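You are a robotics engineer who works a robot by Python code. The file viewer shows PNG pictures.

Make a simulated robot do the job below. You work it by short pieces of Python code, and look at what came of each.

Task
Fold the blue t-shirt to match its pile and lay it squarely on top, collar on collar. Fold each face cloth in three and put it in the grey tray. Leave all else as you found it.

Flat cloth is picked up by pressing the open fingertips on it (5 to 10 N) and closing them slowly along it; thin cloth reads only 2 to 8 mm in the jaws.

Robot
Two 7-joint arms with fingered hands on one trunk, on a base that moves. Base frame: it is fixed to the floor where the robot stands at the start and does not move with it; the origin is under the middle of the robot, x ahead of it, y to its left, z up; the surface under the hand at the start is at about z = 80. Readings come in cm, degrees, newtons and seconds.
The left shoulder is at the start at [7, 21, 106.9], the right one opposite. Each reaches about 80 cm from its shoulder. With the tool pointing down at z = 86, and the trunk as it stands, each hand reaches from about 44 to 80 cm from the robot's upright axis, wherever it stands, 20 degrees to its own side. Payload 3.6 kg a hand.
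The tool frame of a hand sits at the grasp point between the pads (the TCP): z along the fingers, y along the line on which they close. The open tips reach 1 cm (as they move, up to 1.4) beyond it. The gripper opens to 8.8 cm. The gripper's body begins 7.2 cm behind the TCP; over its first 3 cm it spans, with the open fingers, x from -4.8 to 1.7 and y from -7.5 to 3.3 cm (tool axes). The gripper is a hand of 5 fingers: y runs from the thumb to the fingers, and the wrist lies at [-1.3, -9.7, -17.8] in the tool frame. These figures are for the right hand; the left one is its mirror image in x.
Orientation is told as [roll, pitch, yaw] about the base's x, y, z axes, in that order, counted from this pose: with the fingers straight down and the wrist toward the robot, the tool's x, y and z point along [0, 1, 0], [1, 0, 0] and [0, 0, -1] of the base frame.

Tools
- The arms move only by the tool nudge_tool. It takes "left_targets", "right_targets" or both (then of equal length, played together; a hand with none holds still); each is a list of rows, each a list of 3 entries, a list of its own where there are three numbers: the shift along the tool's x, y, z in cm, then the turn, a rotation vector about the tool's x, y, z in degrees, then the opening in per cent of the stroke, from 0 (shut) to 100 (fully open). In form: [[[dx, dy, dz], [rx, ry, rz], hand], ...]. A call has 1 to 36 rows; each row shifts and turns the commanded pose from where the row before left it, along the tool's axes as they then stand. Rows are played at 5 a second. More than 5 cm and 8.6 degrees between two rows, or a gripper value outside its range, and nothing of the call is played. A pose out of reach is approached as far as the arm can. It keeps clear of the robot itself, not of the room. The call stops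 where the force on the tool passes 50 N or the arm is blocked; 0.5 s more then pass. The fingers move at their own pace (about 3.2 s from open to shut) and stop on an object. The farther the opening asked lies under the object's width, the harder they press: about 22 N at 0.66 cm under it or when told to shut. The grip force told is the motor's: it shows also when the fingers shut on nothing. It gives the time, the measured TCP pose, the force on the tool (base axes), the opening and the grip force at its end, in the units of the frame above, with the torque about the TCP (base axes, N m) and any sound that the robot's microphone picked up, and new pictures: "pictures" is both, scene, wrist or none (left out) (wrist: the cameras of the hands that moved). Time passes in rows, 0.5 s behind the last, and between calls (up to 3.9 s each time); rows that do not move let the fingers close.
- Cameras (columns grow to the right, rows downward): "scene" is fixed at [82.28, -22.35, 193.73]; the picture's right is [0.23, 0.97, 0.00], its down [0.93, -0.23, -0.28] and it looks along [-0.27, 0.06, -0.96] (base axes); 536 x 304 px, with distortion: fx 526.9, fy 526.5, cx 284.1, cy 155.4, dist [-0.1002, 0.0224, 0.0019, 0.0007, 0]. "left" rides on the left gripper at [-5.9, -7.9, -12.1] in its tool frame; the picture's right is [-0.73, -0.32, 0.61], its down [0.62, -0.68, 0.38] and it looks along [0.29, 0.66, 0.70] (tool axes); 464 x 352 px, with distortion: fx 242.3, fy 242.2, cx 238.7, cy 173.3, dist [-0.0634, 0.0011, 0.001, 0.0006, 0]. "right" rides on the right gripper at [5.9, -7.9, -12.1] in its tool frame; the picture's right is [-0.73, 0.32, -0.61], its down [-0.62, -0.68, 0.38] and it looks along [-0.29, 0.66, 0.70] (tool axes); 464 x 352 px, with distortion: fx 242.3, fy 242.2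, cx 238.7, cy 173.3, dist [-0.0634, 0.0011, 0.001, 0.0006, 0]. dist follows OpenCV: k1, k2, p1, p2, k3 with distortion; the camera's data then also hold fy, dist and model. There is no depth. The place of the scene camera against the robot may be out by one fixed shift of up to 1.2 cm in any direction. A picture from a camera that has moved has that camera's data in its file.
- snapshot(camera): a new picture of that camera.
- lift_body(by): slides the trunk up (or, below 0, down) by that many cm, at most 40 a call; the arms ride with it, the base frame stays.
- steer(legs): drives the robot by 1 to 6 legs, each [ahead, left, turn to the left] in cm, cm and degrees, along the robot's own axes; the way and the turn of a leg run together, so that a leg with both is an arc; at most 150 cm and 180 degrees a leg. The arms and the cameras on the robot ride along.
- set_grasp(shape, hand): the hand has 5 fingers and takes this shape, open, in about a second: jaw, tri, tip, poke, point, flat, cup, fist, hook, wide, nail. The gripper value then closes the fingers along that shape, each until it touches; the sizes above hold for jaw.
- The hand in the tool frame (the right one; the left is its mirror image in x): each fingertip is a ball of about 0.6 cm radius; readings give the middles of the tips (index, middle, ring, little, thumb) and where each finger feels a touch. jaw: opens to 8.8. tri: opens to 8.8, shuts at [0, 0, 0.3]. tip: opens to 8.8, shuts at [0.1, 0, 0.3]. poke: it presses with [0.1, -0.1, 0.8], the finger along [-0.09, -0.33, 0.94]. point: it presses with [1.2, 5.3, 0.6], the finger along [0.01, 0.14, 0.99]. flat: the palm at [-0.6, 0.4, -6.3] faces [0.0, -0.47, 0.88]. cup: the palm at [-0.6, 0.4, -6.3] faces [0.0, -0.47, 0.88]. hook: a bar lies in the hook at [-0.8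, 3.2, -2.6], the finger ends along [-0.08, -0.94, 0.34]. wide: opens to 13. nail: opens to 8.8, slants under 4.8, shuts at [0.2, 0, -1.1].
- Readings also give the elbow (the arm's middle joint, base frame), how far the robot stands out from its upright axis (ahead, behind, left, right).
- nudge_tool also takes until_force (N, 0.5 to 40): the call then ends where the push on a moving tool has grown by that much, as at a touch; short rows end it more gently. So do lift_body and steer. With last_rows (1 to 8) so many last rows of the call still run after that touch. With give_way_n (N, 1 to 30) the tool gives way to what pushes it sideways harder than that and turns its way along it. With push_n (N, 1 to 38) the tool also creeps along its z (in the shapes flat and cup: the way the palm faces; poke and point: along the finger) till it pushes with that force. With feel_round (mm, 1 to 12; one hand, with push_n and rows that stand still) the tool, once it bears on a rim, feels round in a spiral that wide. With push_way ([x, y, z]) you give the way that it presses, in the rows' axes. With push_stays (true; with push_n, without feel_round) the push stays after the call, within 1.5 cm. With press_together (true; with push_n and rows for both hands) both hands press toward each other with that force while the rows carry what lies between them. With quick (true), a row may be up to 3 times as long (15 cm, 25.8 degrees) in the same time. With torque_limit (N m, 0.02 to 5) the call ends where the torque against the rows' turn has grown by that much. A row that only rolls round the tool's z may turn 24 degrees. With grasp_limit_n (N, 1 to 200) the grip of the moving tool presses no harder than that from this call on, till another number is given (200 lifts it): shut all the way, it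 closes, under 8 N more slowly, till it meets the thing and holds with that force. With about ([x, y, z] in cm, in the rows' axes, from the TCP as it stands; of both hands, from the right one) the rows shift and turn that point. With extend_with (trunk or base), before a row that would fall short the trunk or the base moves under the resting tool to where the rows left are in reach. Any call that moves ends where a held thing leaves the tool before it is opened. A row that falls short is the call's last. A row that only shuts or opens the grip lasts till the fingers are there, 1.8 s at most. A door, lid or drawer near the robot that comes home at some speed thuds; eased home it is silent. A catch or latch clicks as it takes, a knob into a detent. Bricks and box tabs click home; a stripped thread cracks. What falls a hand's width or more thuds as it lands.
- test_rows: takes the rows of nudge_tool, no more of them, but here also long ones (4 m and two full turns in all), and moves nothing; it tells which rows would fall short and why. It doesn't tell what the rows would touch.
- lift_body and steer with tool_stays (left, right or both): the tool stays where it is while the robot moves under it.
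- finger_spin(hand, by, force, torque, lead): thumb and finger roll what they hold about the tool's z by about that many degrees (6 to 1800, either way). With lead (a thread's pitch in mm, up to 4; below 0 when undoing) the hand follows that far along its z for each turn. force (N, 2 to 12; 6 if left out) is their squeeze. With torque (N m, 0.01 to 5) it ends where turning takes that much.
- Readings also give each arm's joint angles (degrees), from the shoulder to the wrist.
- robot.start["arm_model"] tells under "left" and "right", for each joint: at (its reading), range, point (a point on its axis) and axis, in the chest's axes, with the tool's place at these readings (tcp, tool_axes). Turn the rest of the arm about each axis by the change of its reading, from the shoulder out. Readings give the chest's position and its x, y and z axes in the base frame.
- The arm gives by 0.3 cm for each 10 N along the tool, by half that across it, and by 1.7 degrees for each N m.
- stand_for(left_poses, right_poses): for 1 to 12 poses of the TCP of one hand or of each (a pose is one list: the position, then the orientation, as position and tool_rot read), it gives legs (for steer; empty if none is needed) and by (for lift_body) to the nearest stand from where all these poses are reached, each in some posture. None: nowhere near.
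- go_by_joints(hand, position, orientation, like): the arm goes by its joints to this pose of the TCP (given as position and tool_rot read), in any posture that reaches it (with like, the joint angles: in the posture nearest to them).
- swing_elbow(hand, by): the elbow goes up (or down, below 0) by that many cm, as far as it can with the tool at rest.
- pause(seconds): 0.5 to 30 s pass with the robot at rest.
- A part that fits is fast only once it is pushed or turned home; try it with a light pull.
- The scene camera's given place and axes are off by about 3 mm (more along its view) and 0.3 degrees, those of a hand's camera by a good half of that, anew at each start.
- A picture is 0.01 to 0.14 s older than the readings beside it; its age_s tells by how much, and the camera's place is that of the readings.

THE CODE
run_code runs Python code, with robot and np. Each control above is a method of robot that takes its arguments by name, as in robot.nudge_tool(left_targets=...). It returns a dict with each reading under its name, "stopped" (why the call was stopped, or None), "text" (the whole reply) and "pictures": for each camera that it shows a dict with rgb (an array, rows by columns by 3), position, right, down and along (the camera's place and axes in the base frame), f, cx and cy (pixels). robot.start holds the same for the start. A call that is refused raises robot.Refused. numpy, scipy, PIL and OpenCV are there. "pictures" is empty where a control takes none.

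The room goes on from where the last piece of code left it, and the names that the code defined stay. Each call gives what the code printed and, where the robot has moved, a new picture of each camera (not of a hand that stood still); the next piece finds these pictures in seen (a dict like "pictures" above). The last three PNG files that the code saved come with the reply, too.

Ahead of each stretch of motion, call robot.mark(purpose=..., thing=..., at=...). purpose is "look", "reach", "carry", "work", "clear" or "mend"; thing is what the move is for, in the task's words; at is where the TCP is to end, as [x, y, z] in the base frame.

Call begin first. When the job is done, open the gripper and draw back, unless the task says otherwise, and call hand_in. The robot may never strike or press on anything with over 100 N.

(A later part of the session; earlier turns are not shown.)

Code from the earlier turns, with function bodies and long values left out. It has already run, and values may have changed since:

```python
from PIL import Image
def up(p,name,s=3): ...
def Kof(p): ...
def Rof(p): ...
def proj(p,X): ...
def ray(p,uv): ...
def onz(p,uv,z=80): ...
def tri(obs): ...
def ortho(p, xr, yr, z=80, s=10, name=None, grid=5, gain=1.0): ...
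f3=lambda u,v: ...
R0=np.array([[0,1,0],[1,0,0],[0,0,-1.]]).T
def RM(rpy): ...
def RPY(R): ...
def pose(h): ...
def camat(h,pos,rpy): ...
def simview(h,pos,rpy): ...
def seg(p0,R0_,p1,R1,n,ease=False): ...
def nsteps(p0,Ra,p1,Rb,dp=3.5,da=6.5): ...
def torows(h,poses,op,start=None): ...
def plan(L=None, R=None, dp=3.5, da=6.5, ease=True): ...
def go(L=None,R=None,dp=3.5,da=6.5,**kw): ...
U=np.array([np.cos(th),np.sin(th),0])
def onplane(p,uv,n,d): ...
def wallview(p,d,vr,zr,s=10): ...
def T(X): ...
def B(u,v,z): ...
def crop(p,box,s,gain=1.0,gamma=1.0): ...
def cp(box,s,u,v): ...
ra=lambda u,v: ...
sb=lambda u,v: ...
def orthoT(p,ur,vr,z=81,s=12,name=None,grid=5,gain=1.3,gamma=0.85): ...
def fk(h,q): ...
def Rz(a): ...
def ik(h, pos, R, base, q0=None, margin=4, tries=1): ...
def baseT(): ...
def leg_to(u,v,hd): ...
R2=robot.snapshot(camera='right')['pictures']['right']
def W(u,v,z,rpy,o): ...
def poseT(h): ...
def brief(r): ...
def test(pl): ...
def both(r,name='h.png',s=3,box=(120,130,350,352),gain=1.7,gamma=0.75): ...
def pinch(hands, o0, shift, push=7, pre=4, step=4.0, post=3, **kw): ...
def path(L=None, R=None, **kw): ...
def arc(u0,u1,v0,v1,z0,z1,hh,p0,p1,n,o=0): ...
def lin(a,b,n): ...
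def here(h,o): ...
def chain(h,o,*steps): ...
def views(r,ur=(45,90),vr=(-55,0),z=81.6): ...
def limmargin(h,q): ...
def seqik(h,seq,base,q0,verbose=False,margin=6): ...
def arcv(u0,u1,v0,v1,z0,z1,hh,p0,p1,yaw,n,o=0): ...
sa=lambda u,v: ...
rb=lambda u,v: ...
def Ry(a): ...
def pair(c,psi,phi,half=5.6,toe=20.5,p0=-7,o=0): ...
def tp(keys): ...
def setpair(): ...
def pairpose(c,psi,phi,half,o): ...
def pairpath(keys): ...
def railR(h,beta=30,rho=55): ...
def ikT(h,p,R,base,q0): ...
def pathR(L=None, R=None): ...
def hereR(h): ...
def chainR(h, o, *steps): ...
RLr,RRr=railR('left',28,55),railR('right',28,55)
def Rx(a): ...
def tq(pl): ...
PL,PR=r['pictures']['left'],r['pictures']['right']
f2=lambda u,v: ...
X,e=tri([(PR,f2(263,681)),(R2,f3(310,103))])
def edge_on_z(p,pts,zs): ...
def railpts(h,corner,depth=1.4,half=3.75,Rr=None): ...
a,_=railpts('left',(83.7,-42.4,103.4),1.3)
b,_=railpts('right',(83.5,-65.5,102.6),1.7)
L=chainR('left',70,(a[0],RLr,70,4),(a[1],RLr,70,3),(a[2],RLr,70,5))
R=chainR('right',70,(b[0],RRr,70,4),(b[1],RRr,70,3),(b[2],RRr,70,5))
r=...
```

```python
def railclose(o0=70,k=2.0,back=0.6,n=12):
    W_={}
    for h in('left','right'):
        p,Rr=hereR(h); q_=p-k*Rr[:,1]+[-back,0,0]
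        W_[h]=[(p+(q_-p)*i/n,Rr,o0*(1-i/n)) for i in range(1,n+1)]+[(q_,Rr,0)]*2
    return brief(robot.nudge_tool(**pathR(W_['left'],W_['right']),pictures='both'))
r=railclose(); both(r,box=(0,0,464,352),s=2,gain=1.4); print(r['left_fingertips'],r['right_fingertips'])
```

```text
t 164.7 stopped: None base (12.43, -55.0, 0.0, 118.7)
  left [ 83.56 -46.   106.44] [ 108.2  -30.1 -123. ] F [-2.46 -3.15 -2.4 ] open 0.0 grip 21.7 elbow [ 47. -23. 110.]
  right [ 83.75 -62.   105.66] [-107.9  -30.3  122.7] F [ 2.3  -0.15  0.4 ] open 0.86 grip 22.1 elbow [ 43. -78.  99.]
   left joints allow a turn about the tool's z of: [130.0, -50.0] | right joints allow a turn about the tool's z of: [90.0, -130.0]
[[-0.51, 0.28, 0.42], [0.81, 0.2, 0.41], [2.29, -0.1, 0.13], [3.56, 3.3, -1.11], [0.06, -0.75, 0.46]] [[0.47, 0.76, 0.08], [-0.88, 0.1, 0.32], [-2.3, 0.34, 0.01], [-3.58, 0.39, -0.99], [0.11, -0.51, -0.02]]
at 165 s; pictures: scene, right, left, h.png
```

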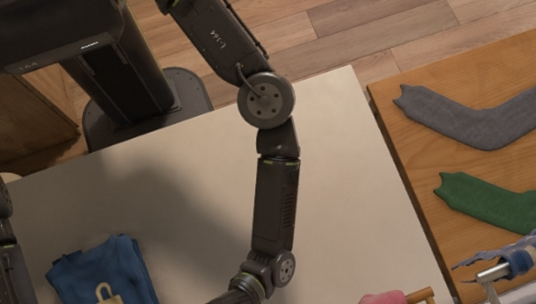

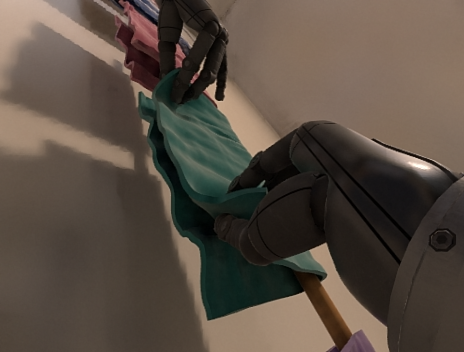

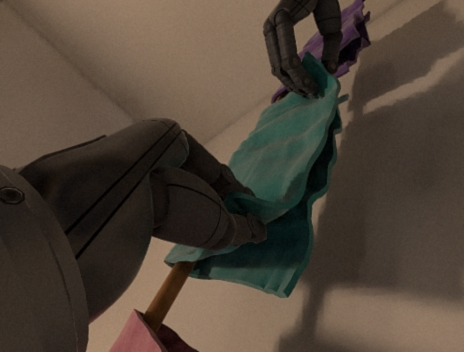

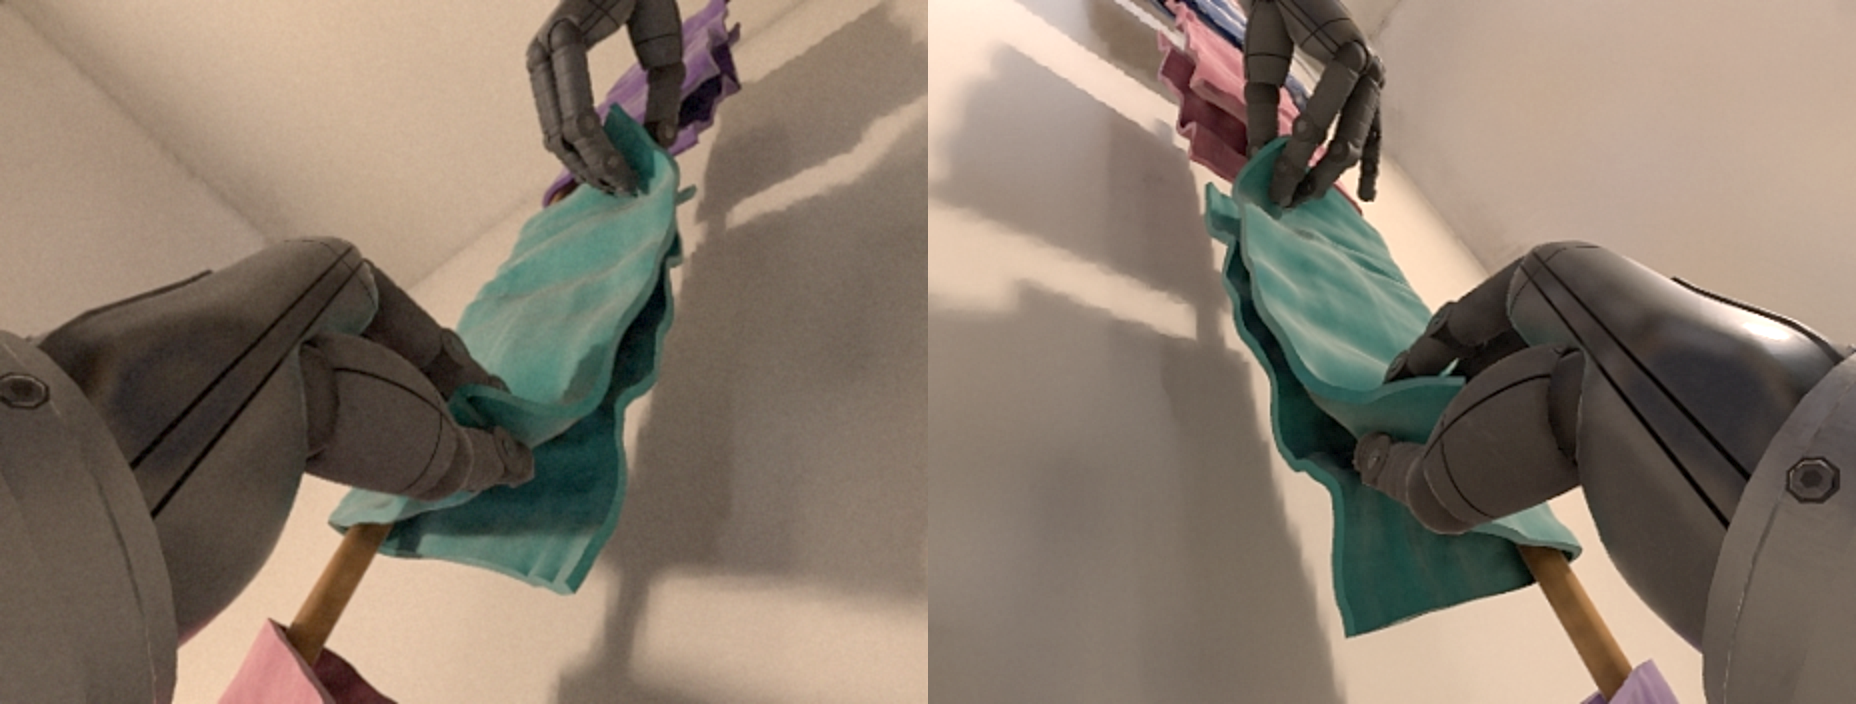

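```python
def hangR(h,phi,gam=35,yaw=0):
    s=1 if h=='left' else -1
    return Rz(-s*yaw)@Ry(phi)@Rx(-s*gam)@R0
def pulloff(vc,hw,uend=61,zend=125):
    W_={}
    for h,s in(('left',1),('right',-1)):
        v=vc+s*hw
        W_[h]=chainR(h,0,((75,v,110),hangR(h,-105,40),0,9),((67,v,118),hangR(h,-70,38),0,7),((uend,v,zend),hangR(h,-35,35),0,7))
    return W_['left'],W_['right']
L,R=pulloff(-54,8.2)
robot.mark(purpose='carry',thing='green face cloth',at=list(B(61,-45.8,125)))
if tq(pathR(L,R)):
    r=brief(robot.nudge_tool(**pathR(L[:9],R[:9]),until_force=12,pictures='both')); both(r,box=(0,0,464,352),s=2,gain=1.4); print(r['left_fingertips'],r['right_fingertips'])
```

```text
['every row is in reach']
t 169.5 stopped: None base (12.43, -55.0, 0.0, 118.72)
  left [ 75.01 -45.76 109.98] [ 140.2  -75.2 -179.8] F [-1.53 -2.95 -2.5 ] open 0.0 grip 22.1 elbow [ 43. -17. 109.]
  right [ 74.97 -62.17 110.  ] [-140.4  -75.1 -179.4] F [2.45 0.33 0.  ] open 0.0 grip 22.1 elbow [ 36. -79.  93.]
   left joints allow a turn about the tool's z of: [200.0, 0.0] | right joints allow a turn about the tool's z of: [60.0, -200.0]
[[-0.62, 0.26, 0.34], [0.81, 0.2, 0.41], [2.29, -0.1, 0.13], [3.6, 3.12, -0.99], [0.17, -0.75, 0.3]] [[0.19, 0.85, 0.3], [-1.02, -0.14, 0.41], [-2.28, -0.15, 0.15], [-3.58, 0.11, -1.0], [0.09, -0.08, -0.02]]
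at 169 s; pictures: scene, right, left, h.png
```

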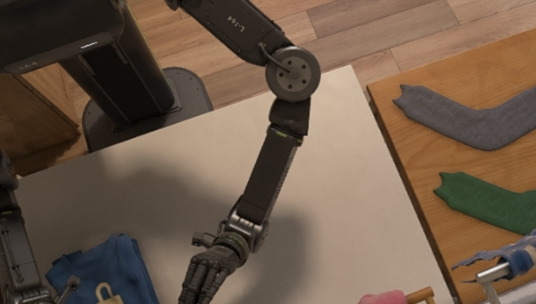

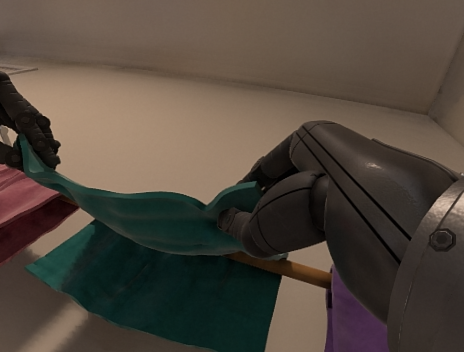

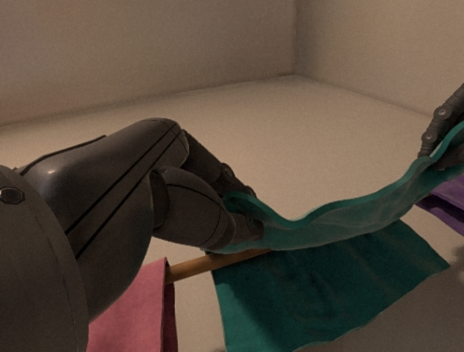

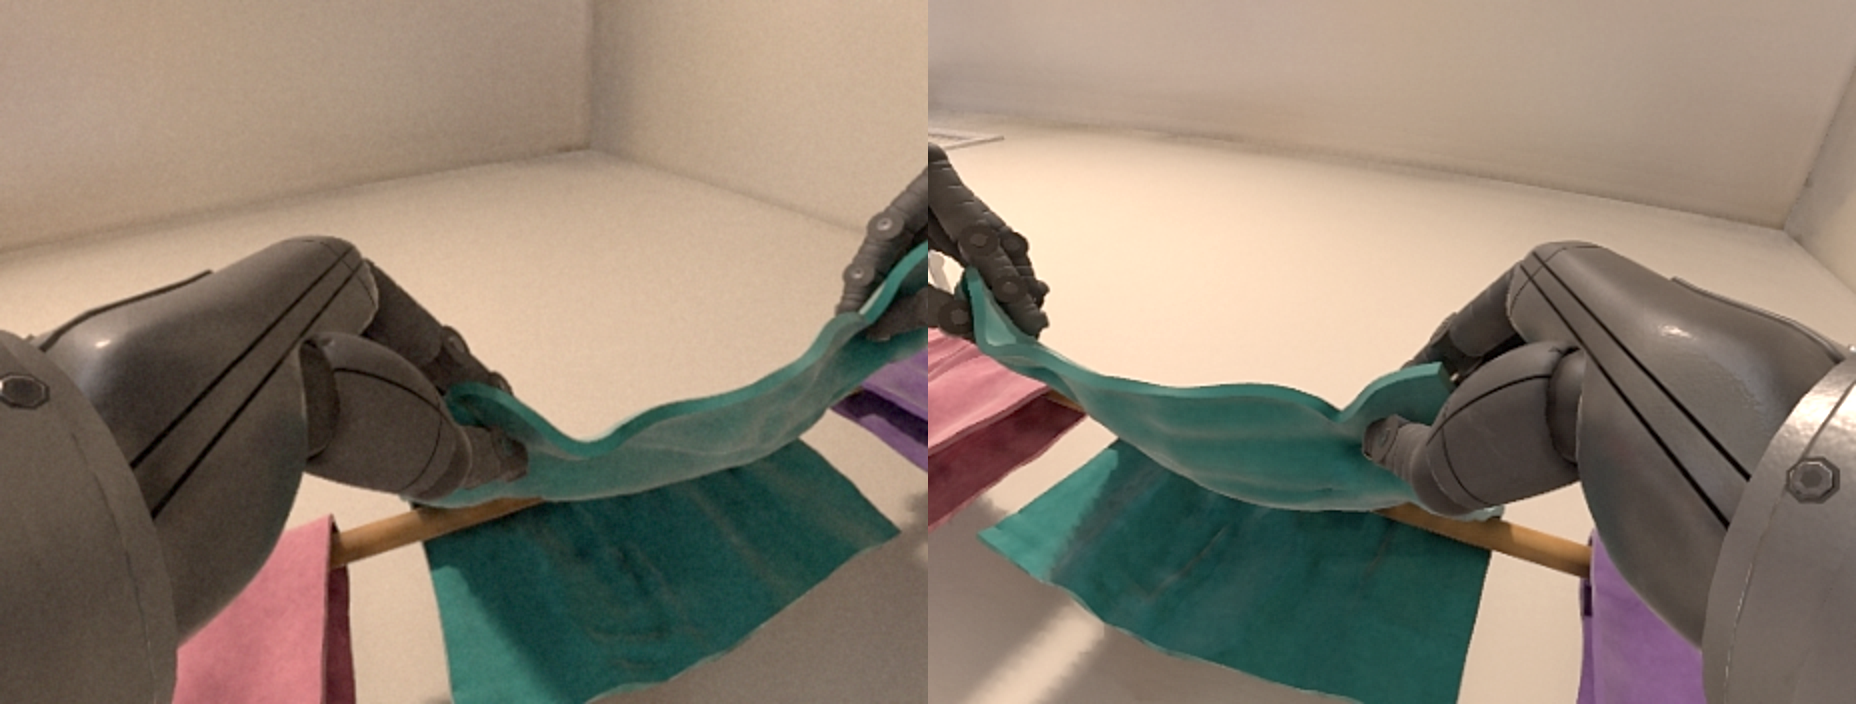

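```python
W_={}
for h,s in(('left',1),('right',-1)):
    W_[h]=chainR(h,0,((67,-54+s*8.7,118),hangR(h,-70,38),0,7),((60.5,-54+s*8.9,125),hangR(h,-35,35),0,8))
L,R=W_['left'],W_['right']
if tq(pathR(L,R)):
    r=brief(robot.nudge_tool(**pathR(L,R),until_force=12,pictures='both')); both(r,box=(0,0,464,352),s=2,gain=1.4); print(r['left_fingertips'],r['right_fingertips'],r['left_joint angles'],r['right_joint angles'])
```

```text
['every row is in reach']
t 178.4 stopped: None base (12.43, -55.0, 0.0, 118.57)
  left [ 60.47 -45.03 125.  ] [-34.9 -35.2  -0.5] F [-0.85 -2.22 -1.9 ] open 0.0 grip 22.3 elbow [ 33.  -7. 127.]
  right [ 60.41 -62.83 124.93] [ 35.  -35.3  -0.2] F [ 1.08  2.5  -1.  ] open 0.0 grip 21.6 elbow [ 41. -98. 114.]
   left joints allow a turn about the tool's z of: [30.0, -150.0] | right joints allow a turn about the tool's z of: [150.0, -200.0]
[[-0.53, 0.16, 0.34], [0.81, 0.2, 0.41], [2.29, -0.1, 0.13], [3.6, 3.12, -0.99], [0.19, -0.61, 0.27]] [[0.19, 0.85, 0.3], [-1.02, -0.14, 0.41], [-2.28, -0.15, 0.15], [-3.58, 0.11, -1.0], [0.09, -0.08, -0.02]] [123.8, 64.7, -98.5, 136.0, 46.2, -45.8, 100.3] [71.3, 49.0, -39.3, 136.5, 45.6, -72.2, 77.9]
at 179 s; pictures: scene, right, left, h.png
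```

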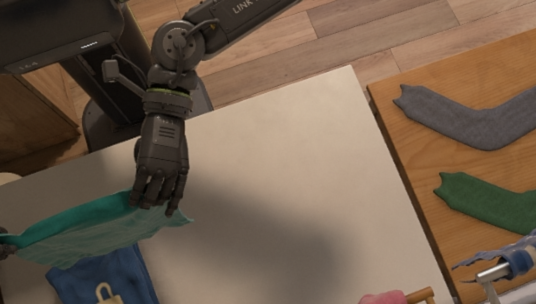

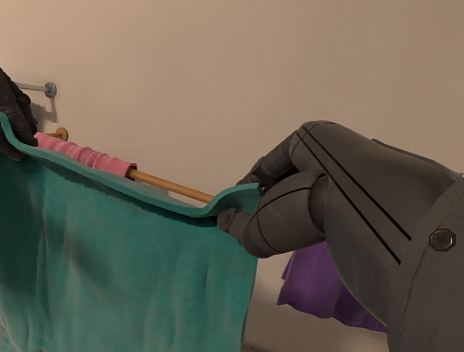

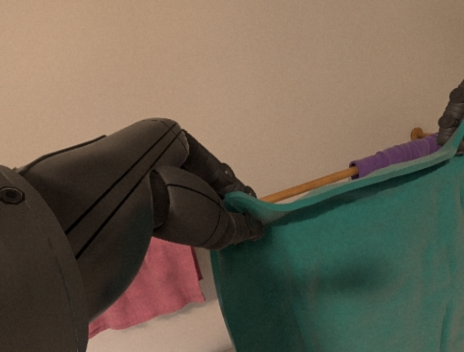

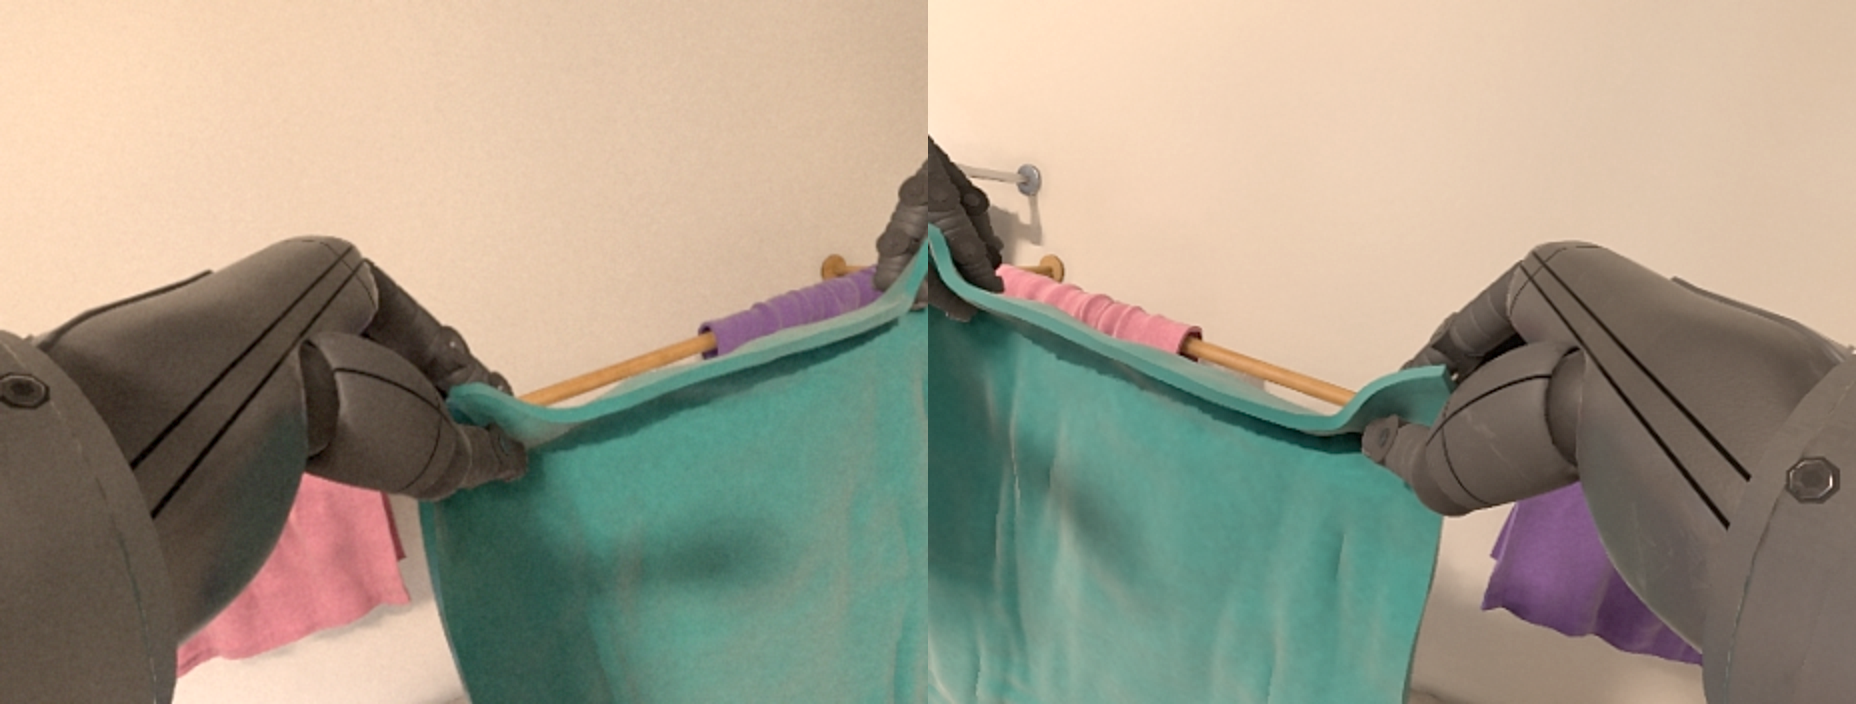

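```python
PS=r['pictures']['scene']; Image.fromarray(crop(PS,(0,150,240,304),6,1.5,0.75)).save('a.png')
for uv in [(192,221),(46,266),(130,244)]:
    print(uv,[tuple(T(onplane(PS,[uv],U,d))[0]) for d in(59,61,63)])
```

```text
(192, 221) [(np.float64(59.0), np.float64(-42.37), np.float64(95.22)), (np.float64(61.0), np.float64(-41.27), np.float64(104.91)), (np.float64(63.0), np.float64(-40.18), np.float64(114.6))]
(46, 266) [(np.float64(59.0), np.float64(-68.99), np.float64(100.34)), (np.float64(61.0), np.float64(-65.27), np.float64(109.53)), (np.float64(63.0), np.float64(-61.56), np.float64(118.71))]
(130, 244) [(np.float64(59.0), np.float64(-54.97), np.float64(94.13)), (np.float64(61.0), np.float64(-52.64), np.float64(103.92)), (np.float64(63.0), np.float64(-50.31), np.float64(113.72))]
at 179 s; pictures: a.png
```

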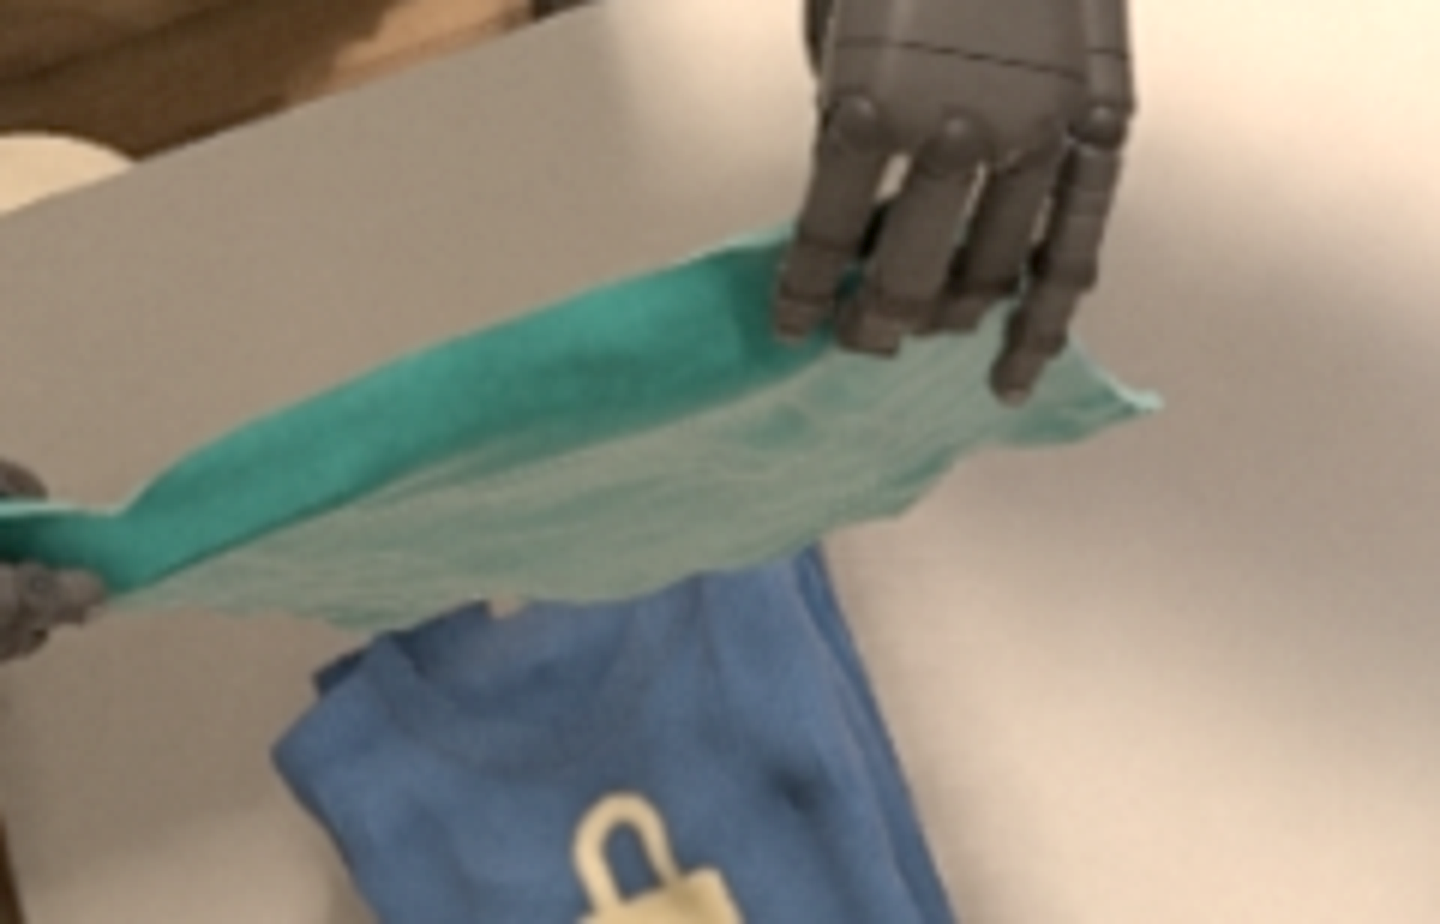

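```python
def twoR(vc,hw,keys,o=0):
    # keys: (u,z,pitch,toe,opening,rows[,vc[,hw]])
    W_={}
    for h,s in(('left',1),('right',-1)):
        W_[h]=chainR(h,o,*[((k[0],(k[6] if len(k)>6 else vc)+s*(k[7] if len(k)>7 else hw),k[1]),hangR(h,k[2],k[3]),k[4],k[5]) for k in keys])
    return W_['left'],W_['right']
L,R=twoR(-36,8.9,[(53.5,117,-15,32,0,8,-39),(51.5,107.5,-8,30,0,6),(55.5,103.3,-5,30,0,4),(67,94,0,30,0,8),(76.5,86.8,0,28,0,8)])
robot.mark(purpose='work',thing='green face cloth, lay it flat and fold the first third',at=list(B(76.5,-27,86.8)))
if tq(pathR(L,R)):
    r=brief(robot.nudge_tool(**pathR(L,R),pictures='both')); both(r,box=(0,0,464,352),s=2,gain=1.4); orthoT(r['pictures']['scene'],(40,85),(-70,-5),z=80.6,s=15,name='o.png')
```

```text
['every row is in reach']
t 186.1 stopped: None base (12.43, -55.0, 0.0, 118.78)
  left [ 76.31 -27.04  86.66] [-28.4   0.5   0.3] F [ 0.09 -2.83 -0.8 ] open 0.0 grip 22.3 elbow [ 41. -12. 114.]
  right [ 76.47 -44.79  86.79] [28.2  0.2  0.1] F [-0.08  3.83  0.3 ] open 0.0 grip 21.7 elbow [ 50. -75. 114.]
   left joints allow a turn about the tool's z of: [50.0, 0.0] | right joints allow a turn about the tool's z of: [60.0, -60.0]
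at 186 s; pictures: scene, right, left, h.png, o.png
```

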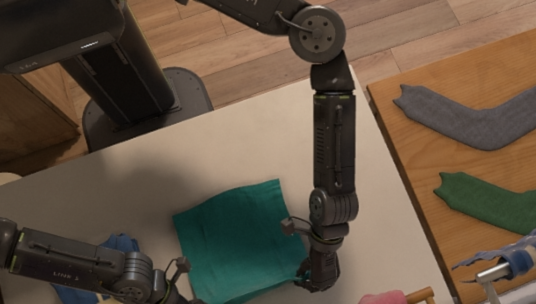

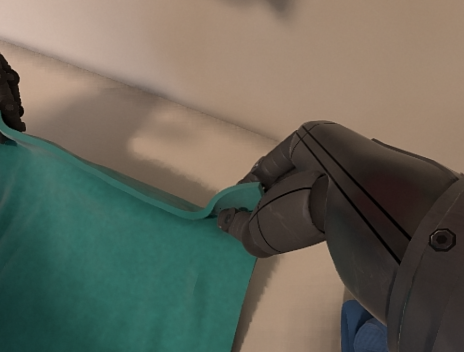

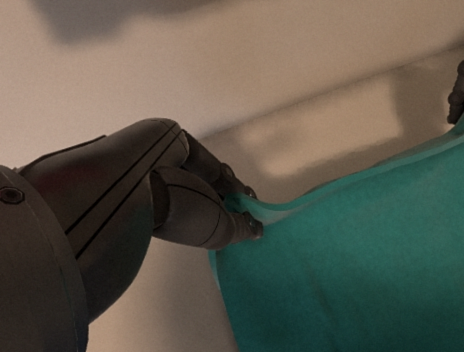

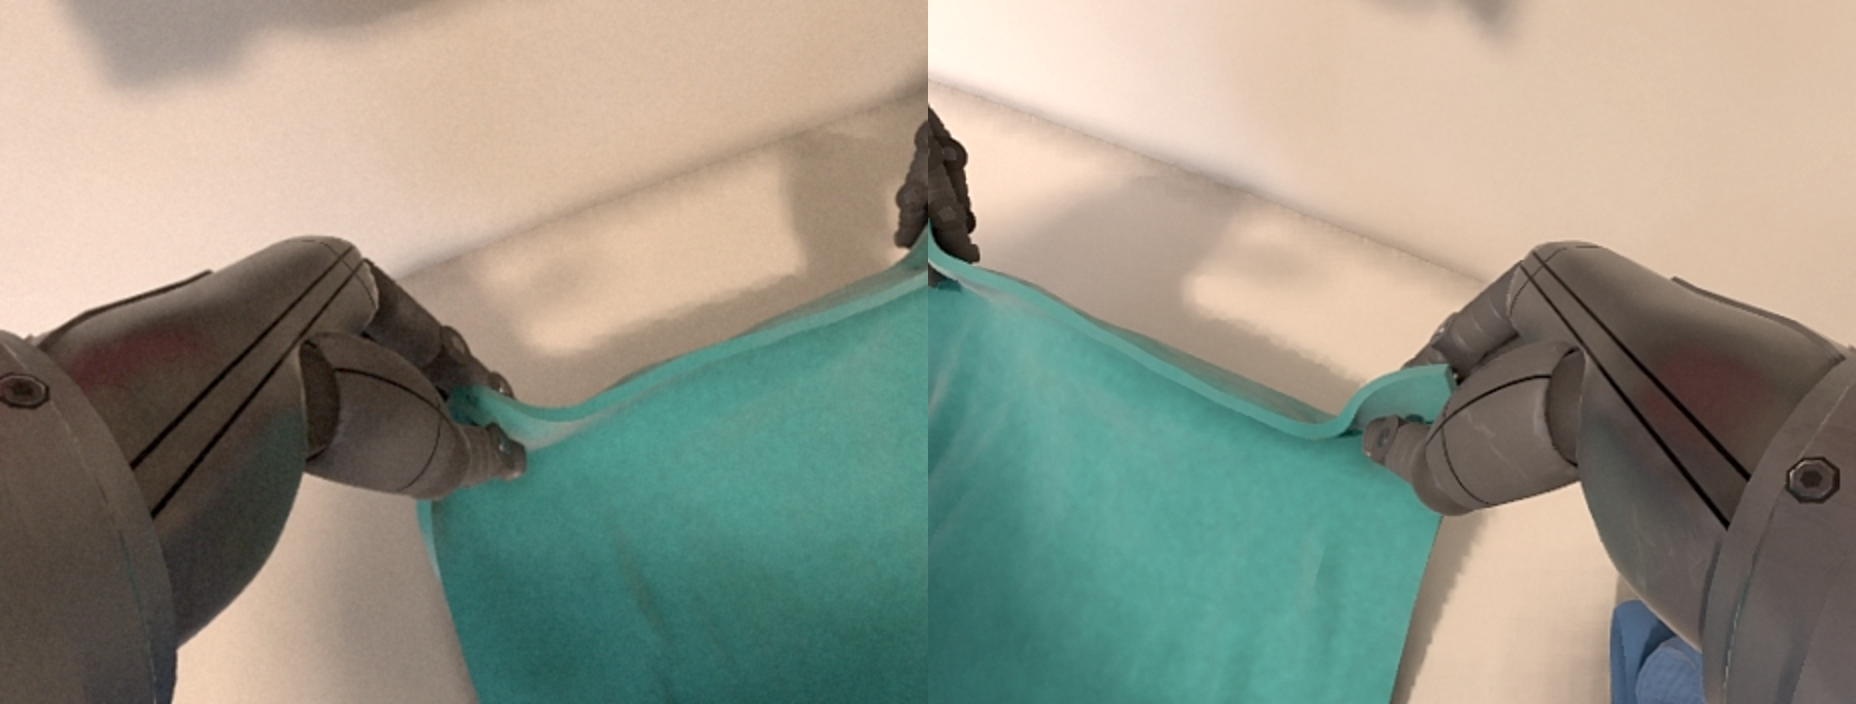

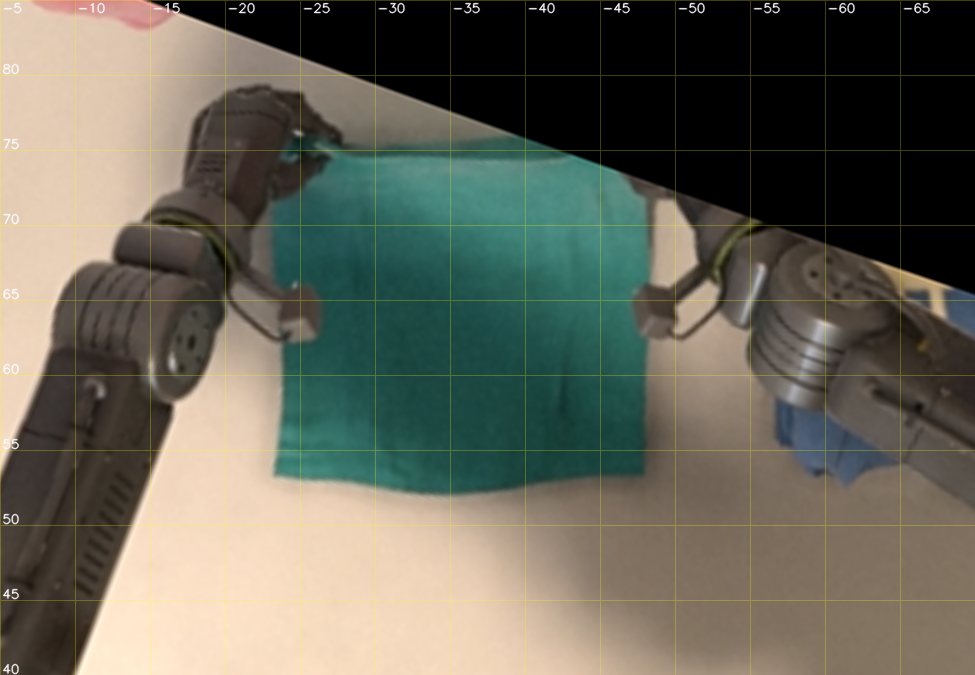

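```python
L,R=twoR(-35.8,8.9,[(73.5,87.4,-7,26,0,3),(69.5,87.0,-16,23,0,4),(66.3,85.0,-25,20,0,4),(64.9,82.9,-30,18,0,4)])
if tq(pathR(L,R)):
    r=brief(robot.nudge_tool(**pathR(L,R),until_force=8,pictures='both')); both(r,box=(0,0,464,352),s=2,gain=1.4); orthoT(r['pictures']['scene'],(40,85),(-70,-5),z=80.9,s=15,name='o.png')
```

```text
['every row is in reach']
t 192.2 stopped: None base (12.43, -55.0, 0.0, 118.69)
  left [ 64.91 -26.96  82.82] [-18.  -30.2  -0.2] F [ 0.09 -4.64 -0.8 ] open 0.0 grip 22.1 elbow [ 24.  -7. 103.]
  right [ 64.82 -44.66  82.86] [ 18.  -30.2   0.2] F [ 0.74  4.85 -0.2 ] open 0.0 grip 21.8 elbow [ 47. -78. 105.]
   left joints allow a turn about the tool's z of: [290.0, -80.0] | right joints allow a turn about the tool's z of: [20.0, -350.0]
at 192 s; pictures: scene, right, left, h.png, o.png
```

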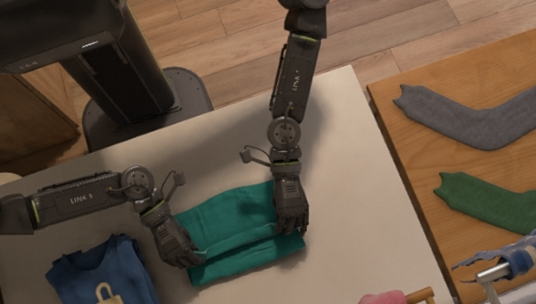

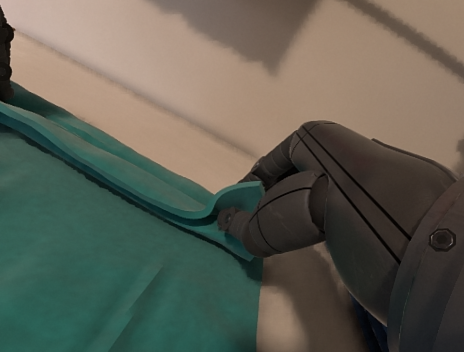

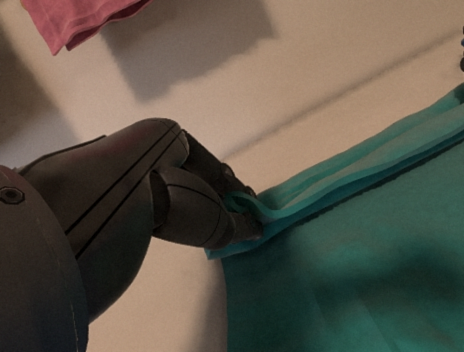

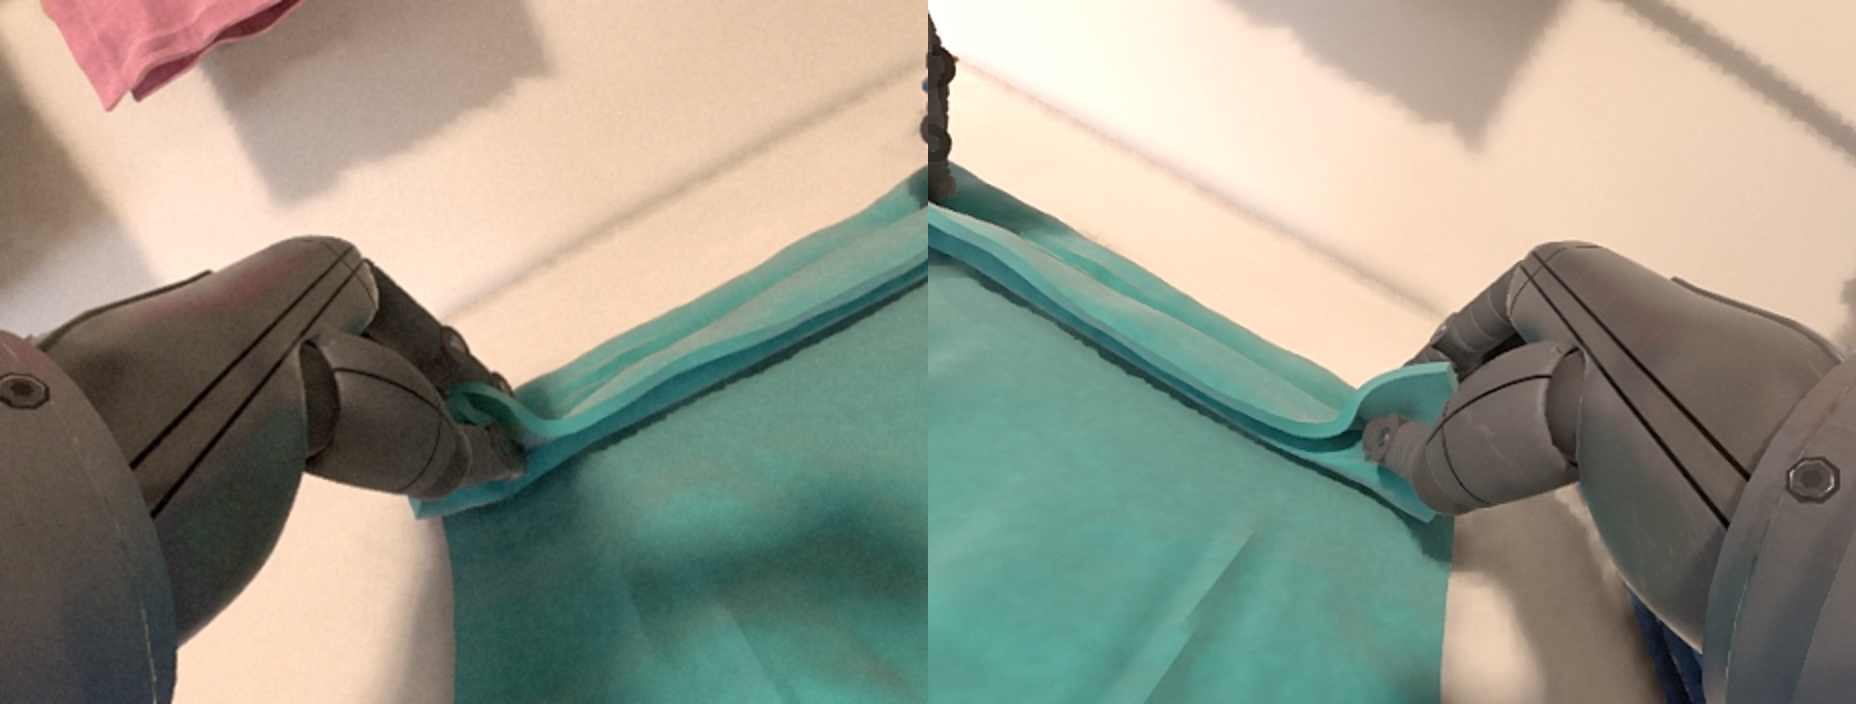

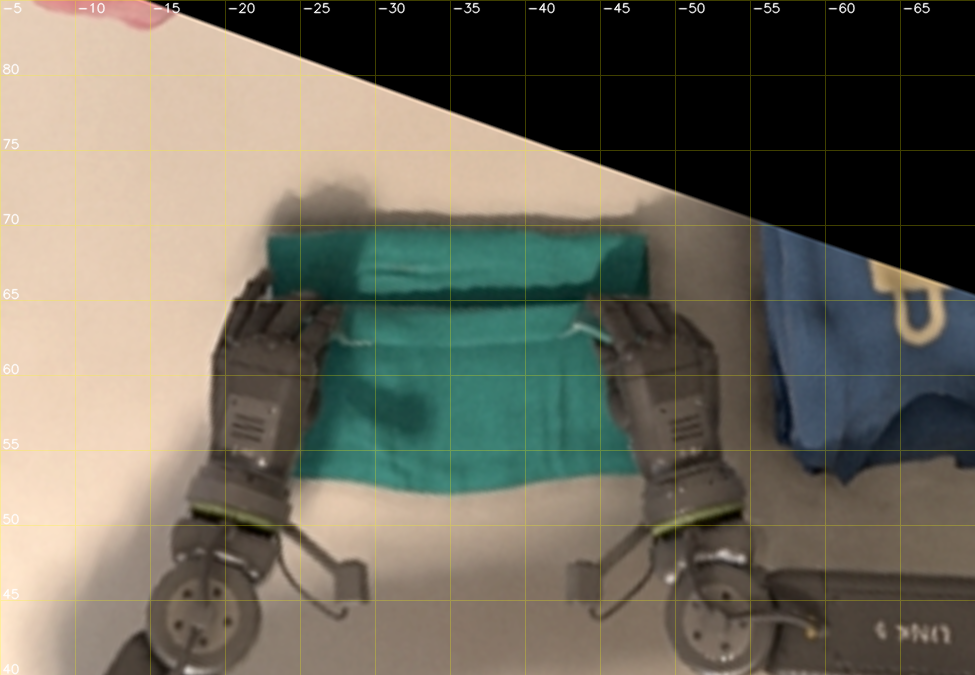

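```python
robot.mark(purpose='mend',thing='green face cloth, first fold',at=list(B(64,-27,83)))
L,R=twoR(-35.8,8.75,[(68,87.5,-22,20,0,3),(74,87,-8,22,0,4),(78.7,82.9,0,22,0,5)])
if tq(pathR(L,R)):
    r=brief(robot.nudge_tool(**pathR(L,R),until_force=8,pictures='both')); both(r,box=(0,0,464,352),s=2,gain=1.4); orthoT(r['pictures']['scene'],(40,85),(-70,-5),z=80.7,s=15,name='o.png')
```

```text
['every row is in reach']
t 200.3 stopped: None base (12.43, -55.0, 0.0, 118.64)
  left [ 78.77 -26.97  82.95] [-21.8   0.   -0.1] F [-0.21 -3.7  -0.6 ] open 0.0 grip 21.9 elbow [ 42. -15. 111.]
  right [ 78.76 -44.66  82.84] [21.7 -0.1  0. ] F [-0.53  4.28  0.1 ] open 0.0 grip 21.8 elbow [ 48. -71. 109.]
   left joints allow a turn about the tool's z of: [0.0, 0.0] | right joints allow a turn about the tool's z of: [30.0, -10.0]
at 200 s; pictures: scene, right, left, h.png, o.png
```

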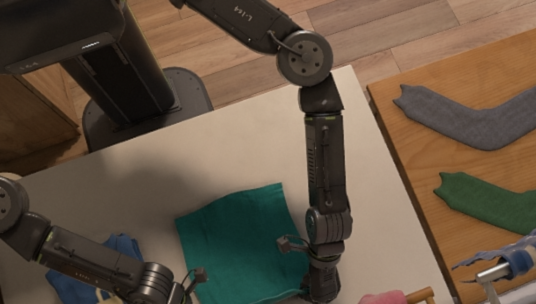

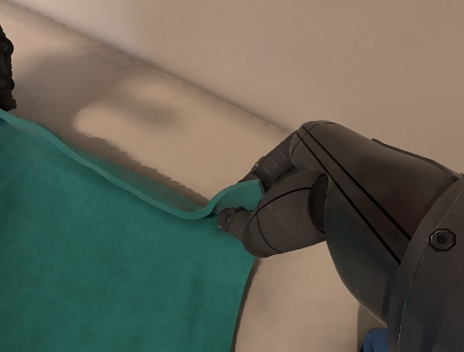

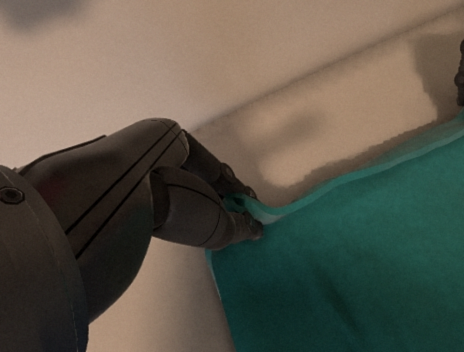

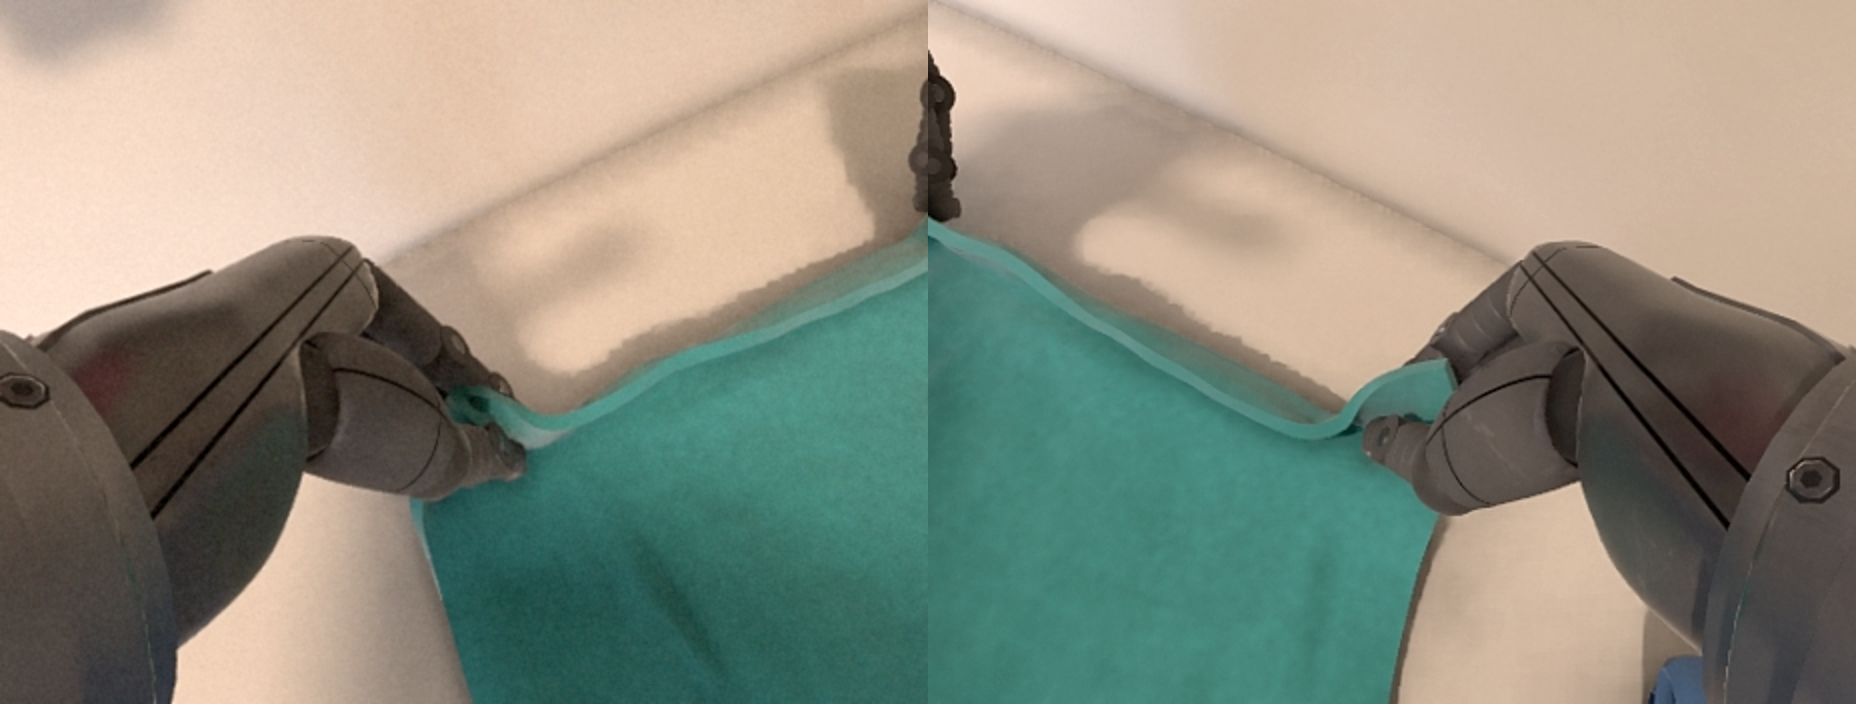

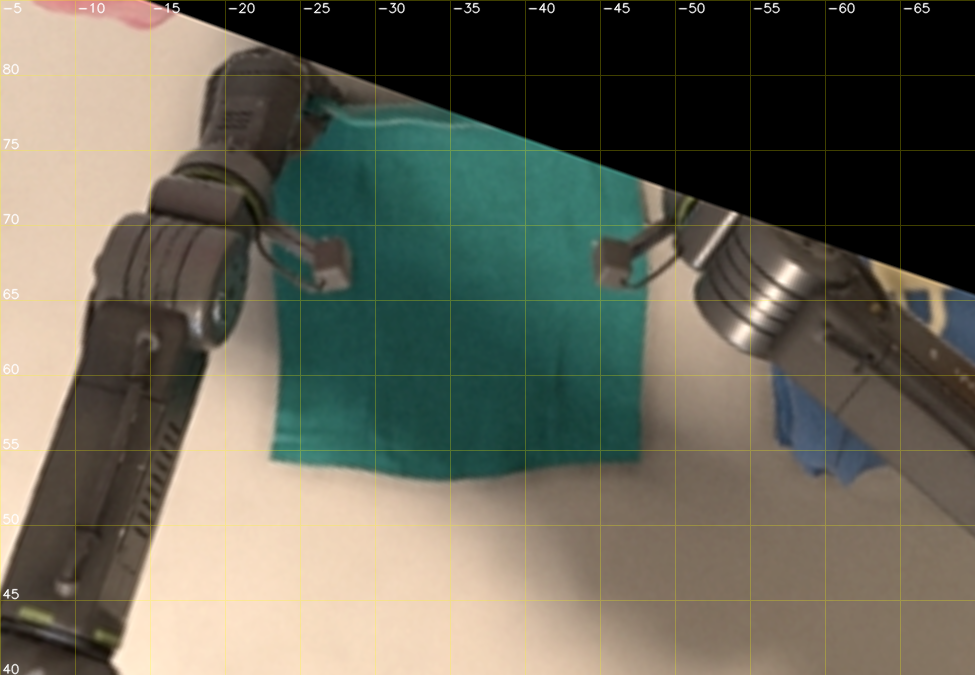

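```python
robot.mark(purpose='work',thing='green face cloth, fold the first third',at=list(B(66.2,-27,83)))
L,R=twoR(-35.7,8.75,[(76.8,85.0,-10,22,0,3),(72.5,85.8,-22,20,0,4),(68.5,84.6,-30,18,0,4),(66.2,83.0,-30,18,0,3)])
if tq(pathR(L,R)):
    r=brief(robot.nudge_tool(**pathR(L,R),pictures='both')); both(r,box=(0,0,464,352),s=2,gain=1.4); orthoT(r['pictures']['scene'],(40,85),(-70,-5),z=80.9,s=15,name='o.png')
```

```text
['every row is in reach']
t 203.6 stopped: None base (12.43, -55.0, 0.0, 118.74)
  left [ 66.16 -26.96  83.03] [-18.  -30.3  -0. ] F [ 0.15 -3.24 -0.8 ] open 0.0 grip 22.7 elbow [ 24.  -8. 102.]
  right [ 66.11 -44.44  83.1 ] [ 18.1 -29.7  -0.1] F [0.96 3.21 0.  ] open 0.0 grip 22.4 elbow [ 47. -78. 104.]
   left joints allow a turn about the tool's z of: [290.0, -80.0] | right joints allow a turn about the tool's z of: [20.0, -350.0]
at 204 s; pictures: scene, right, left, h.png, o.png
```

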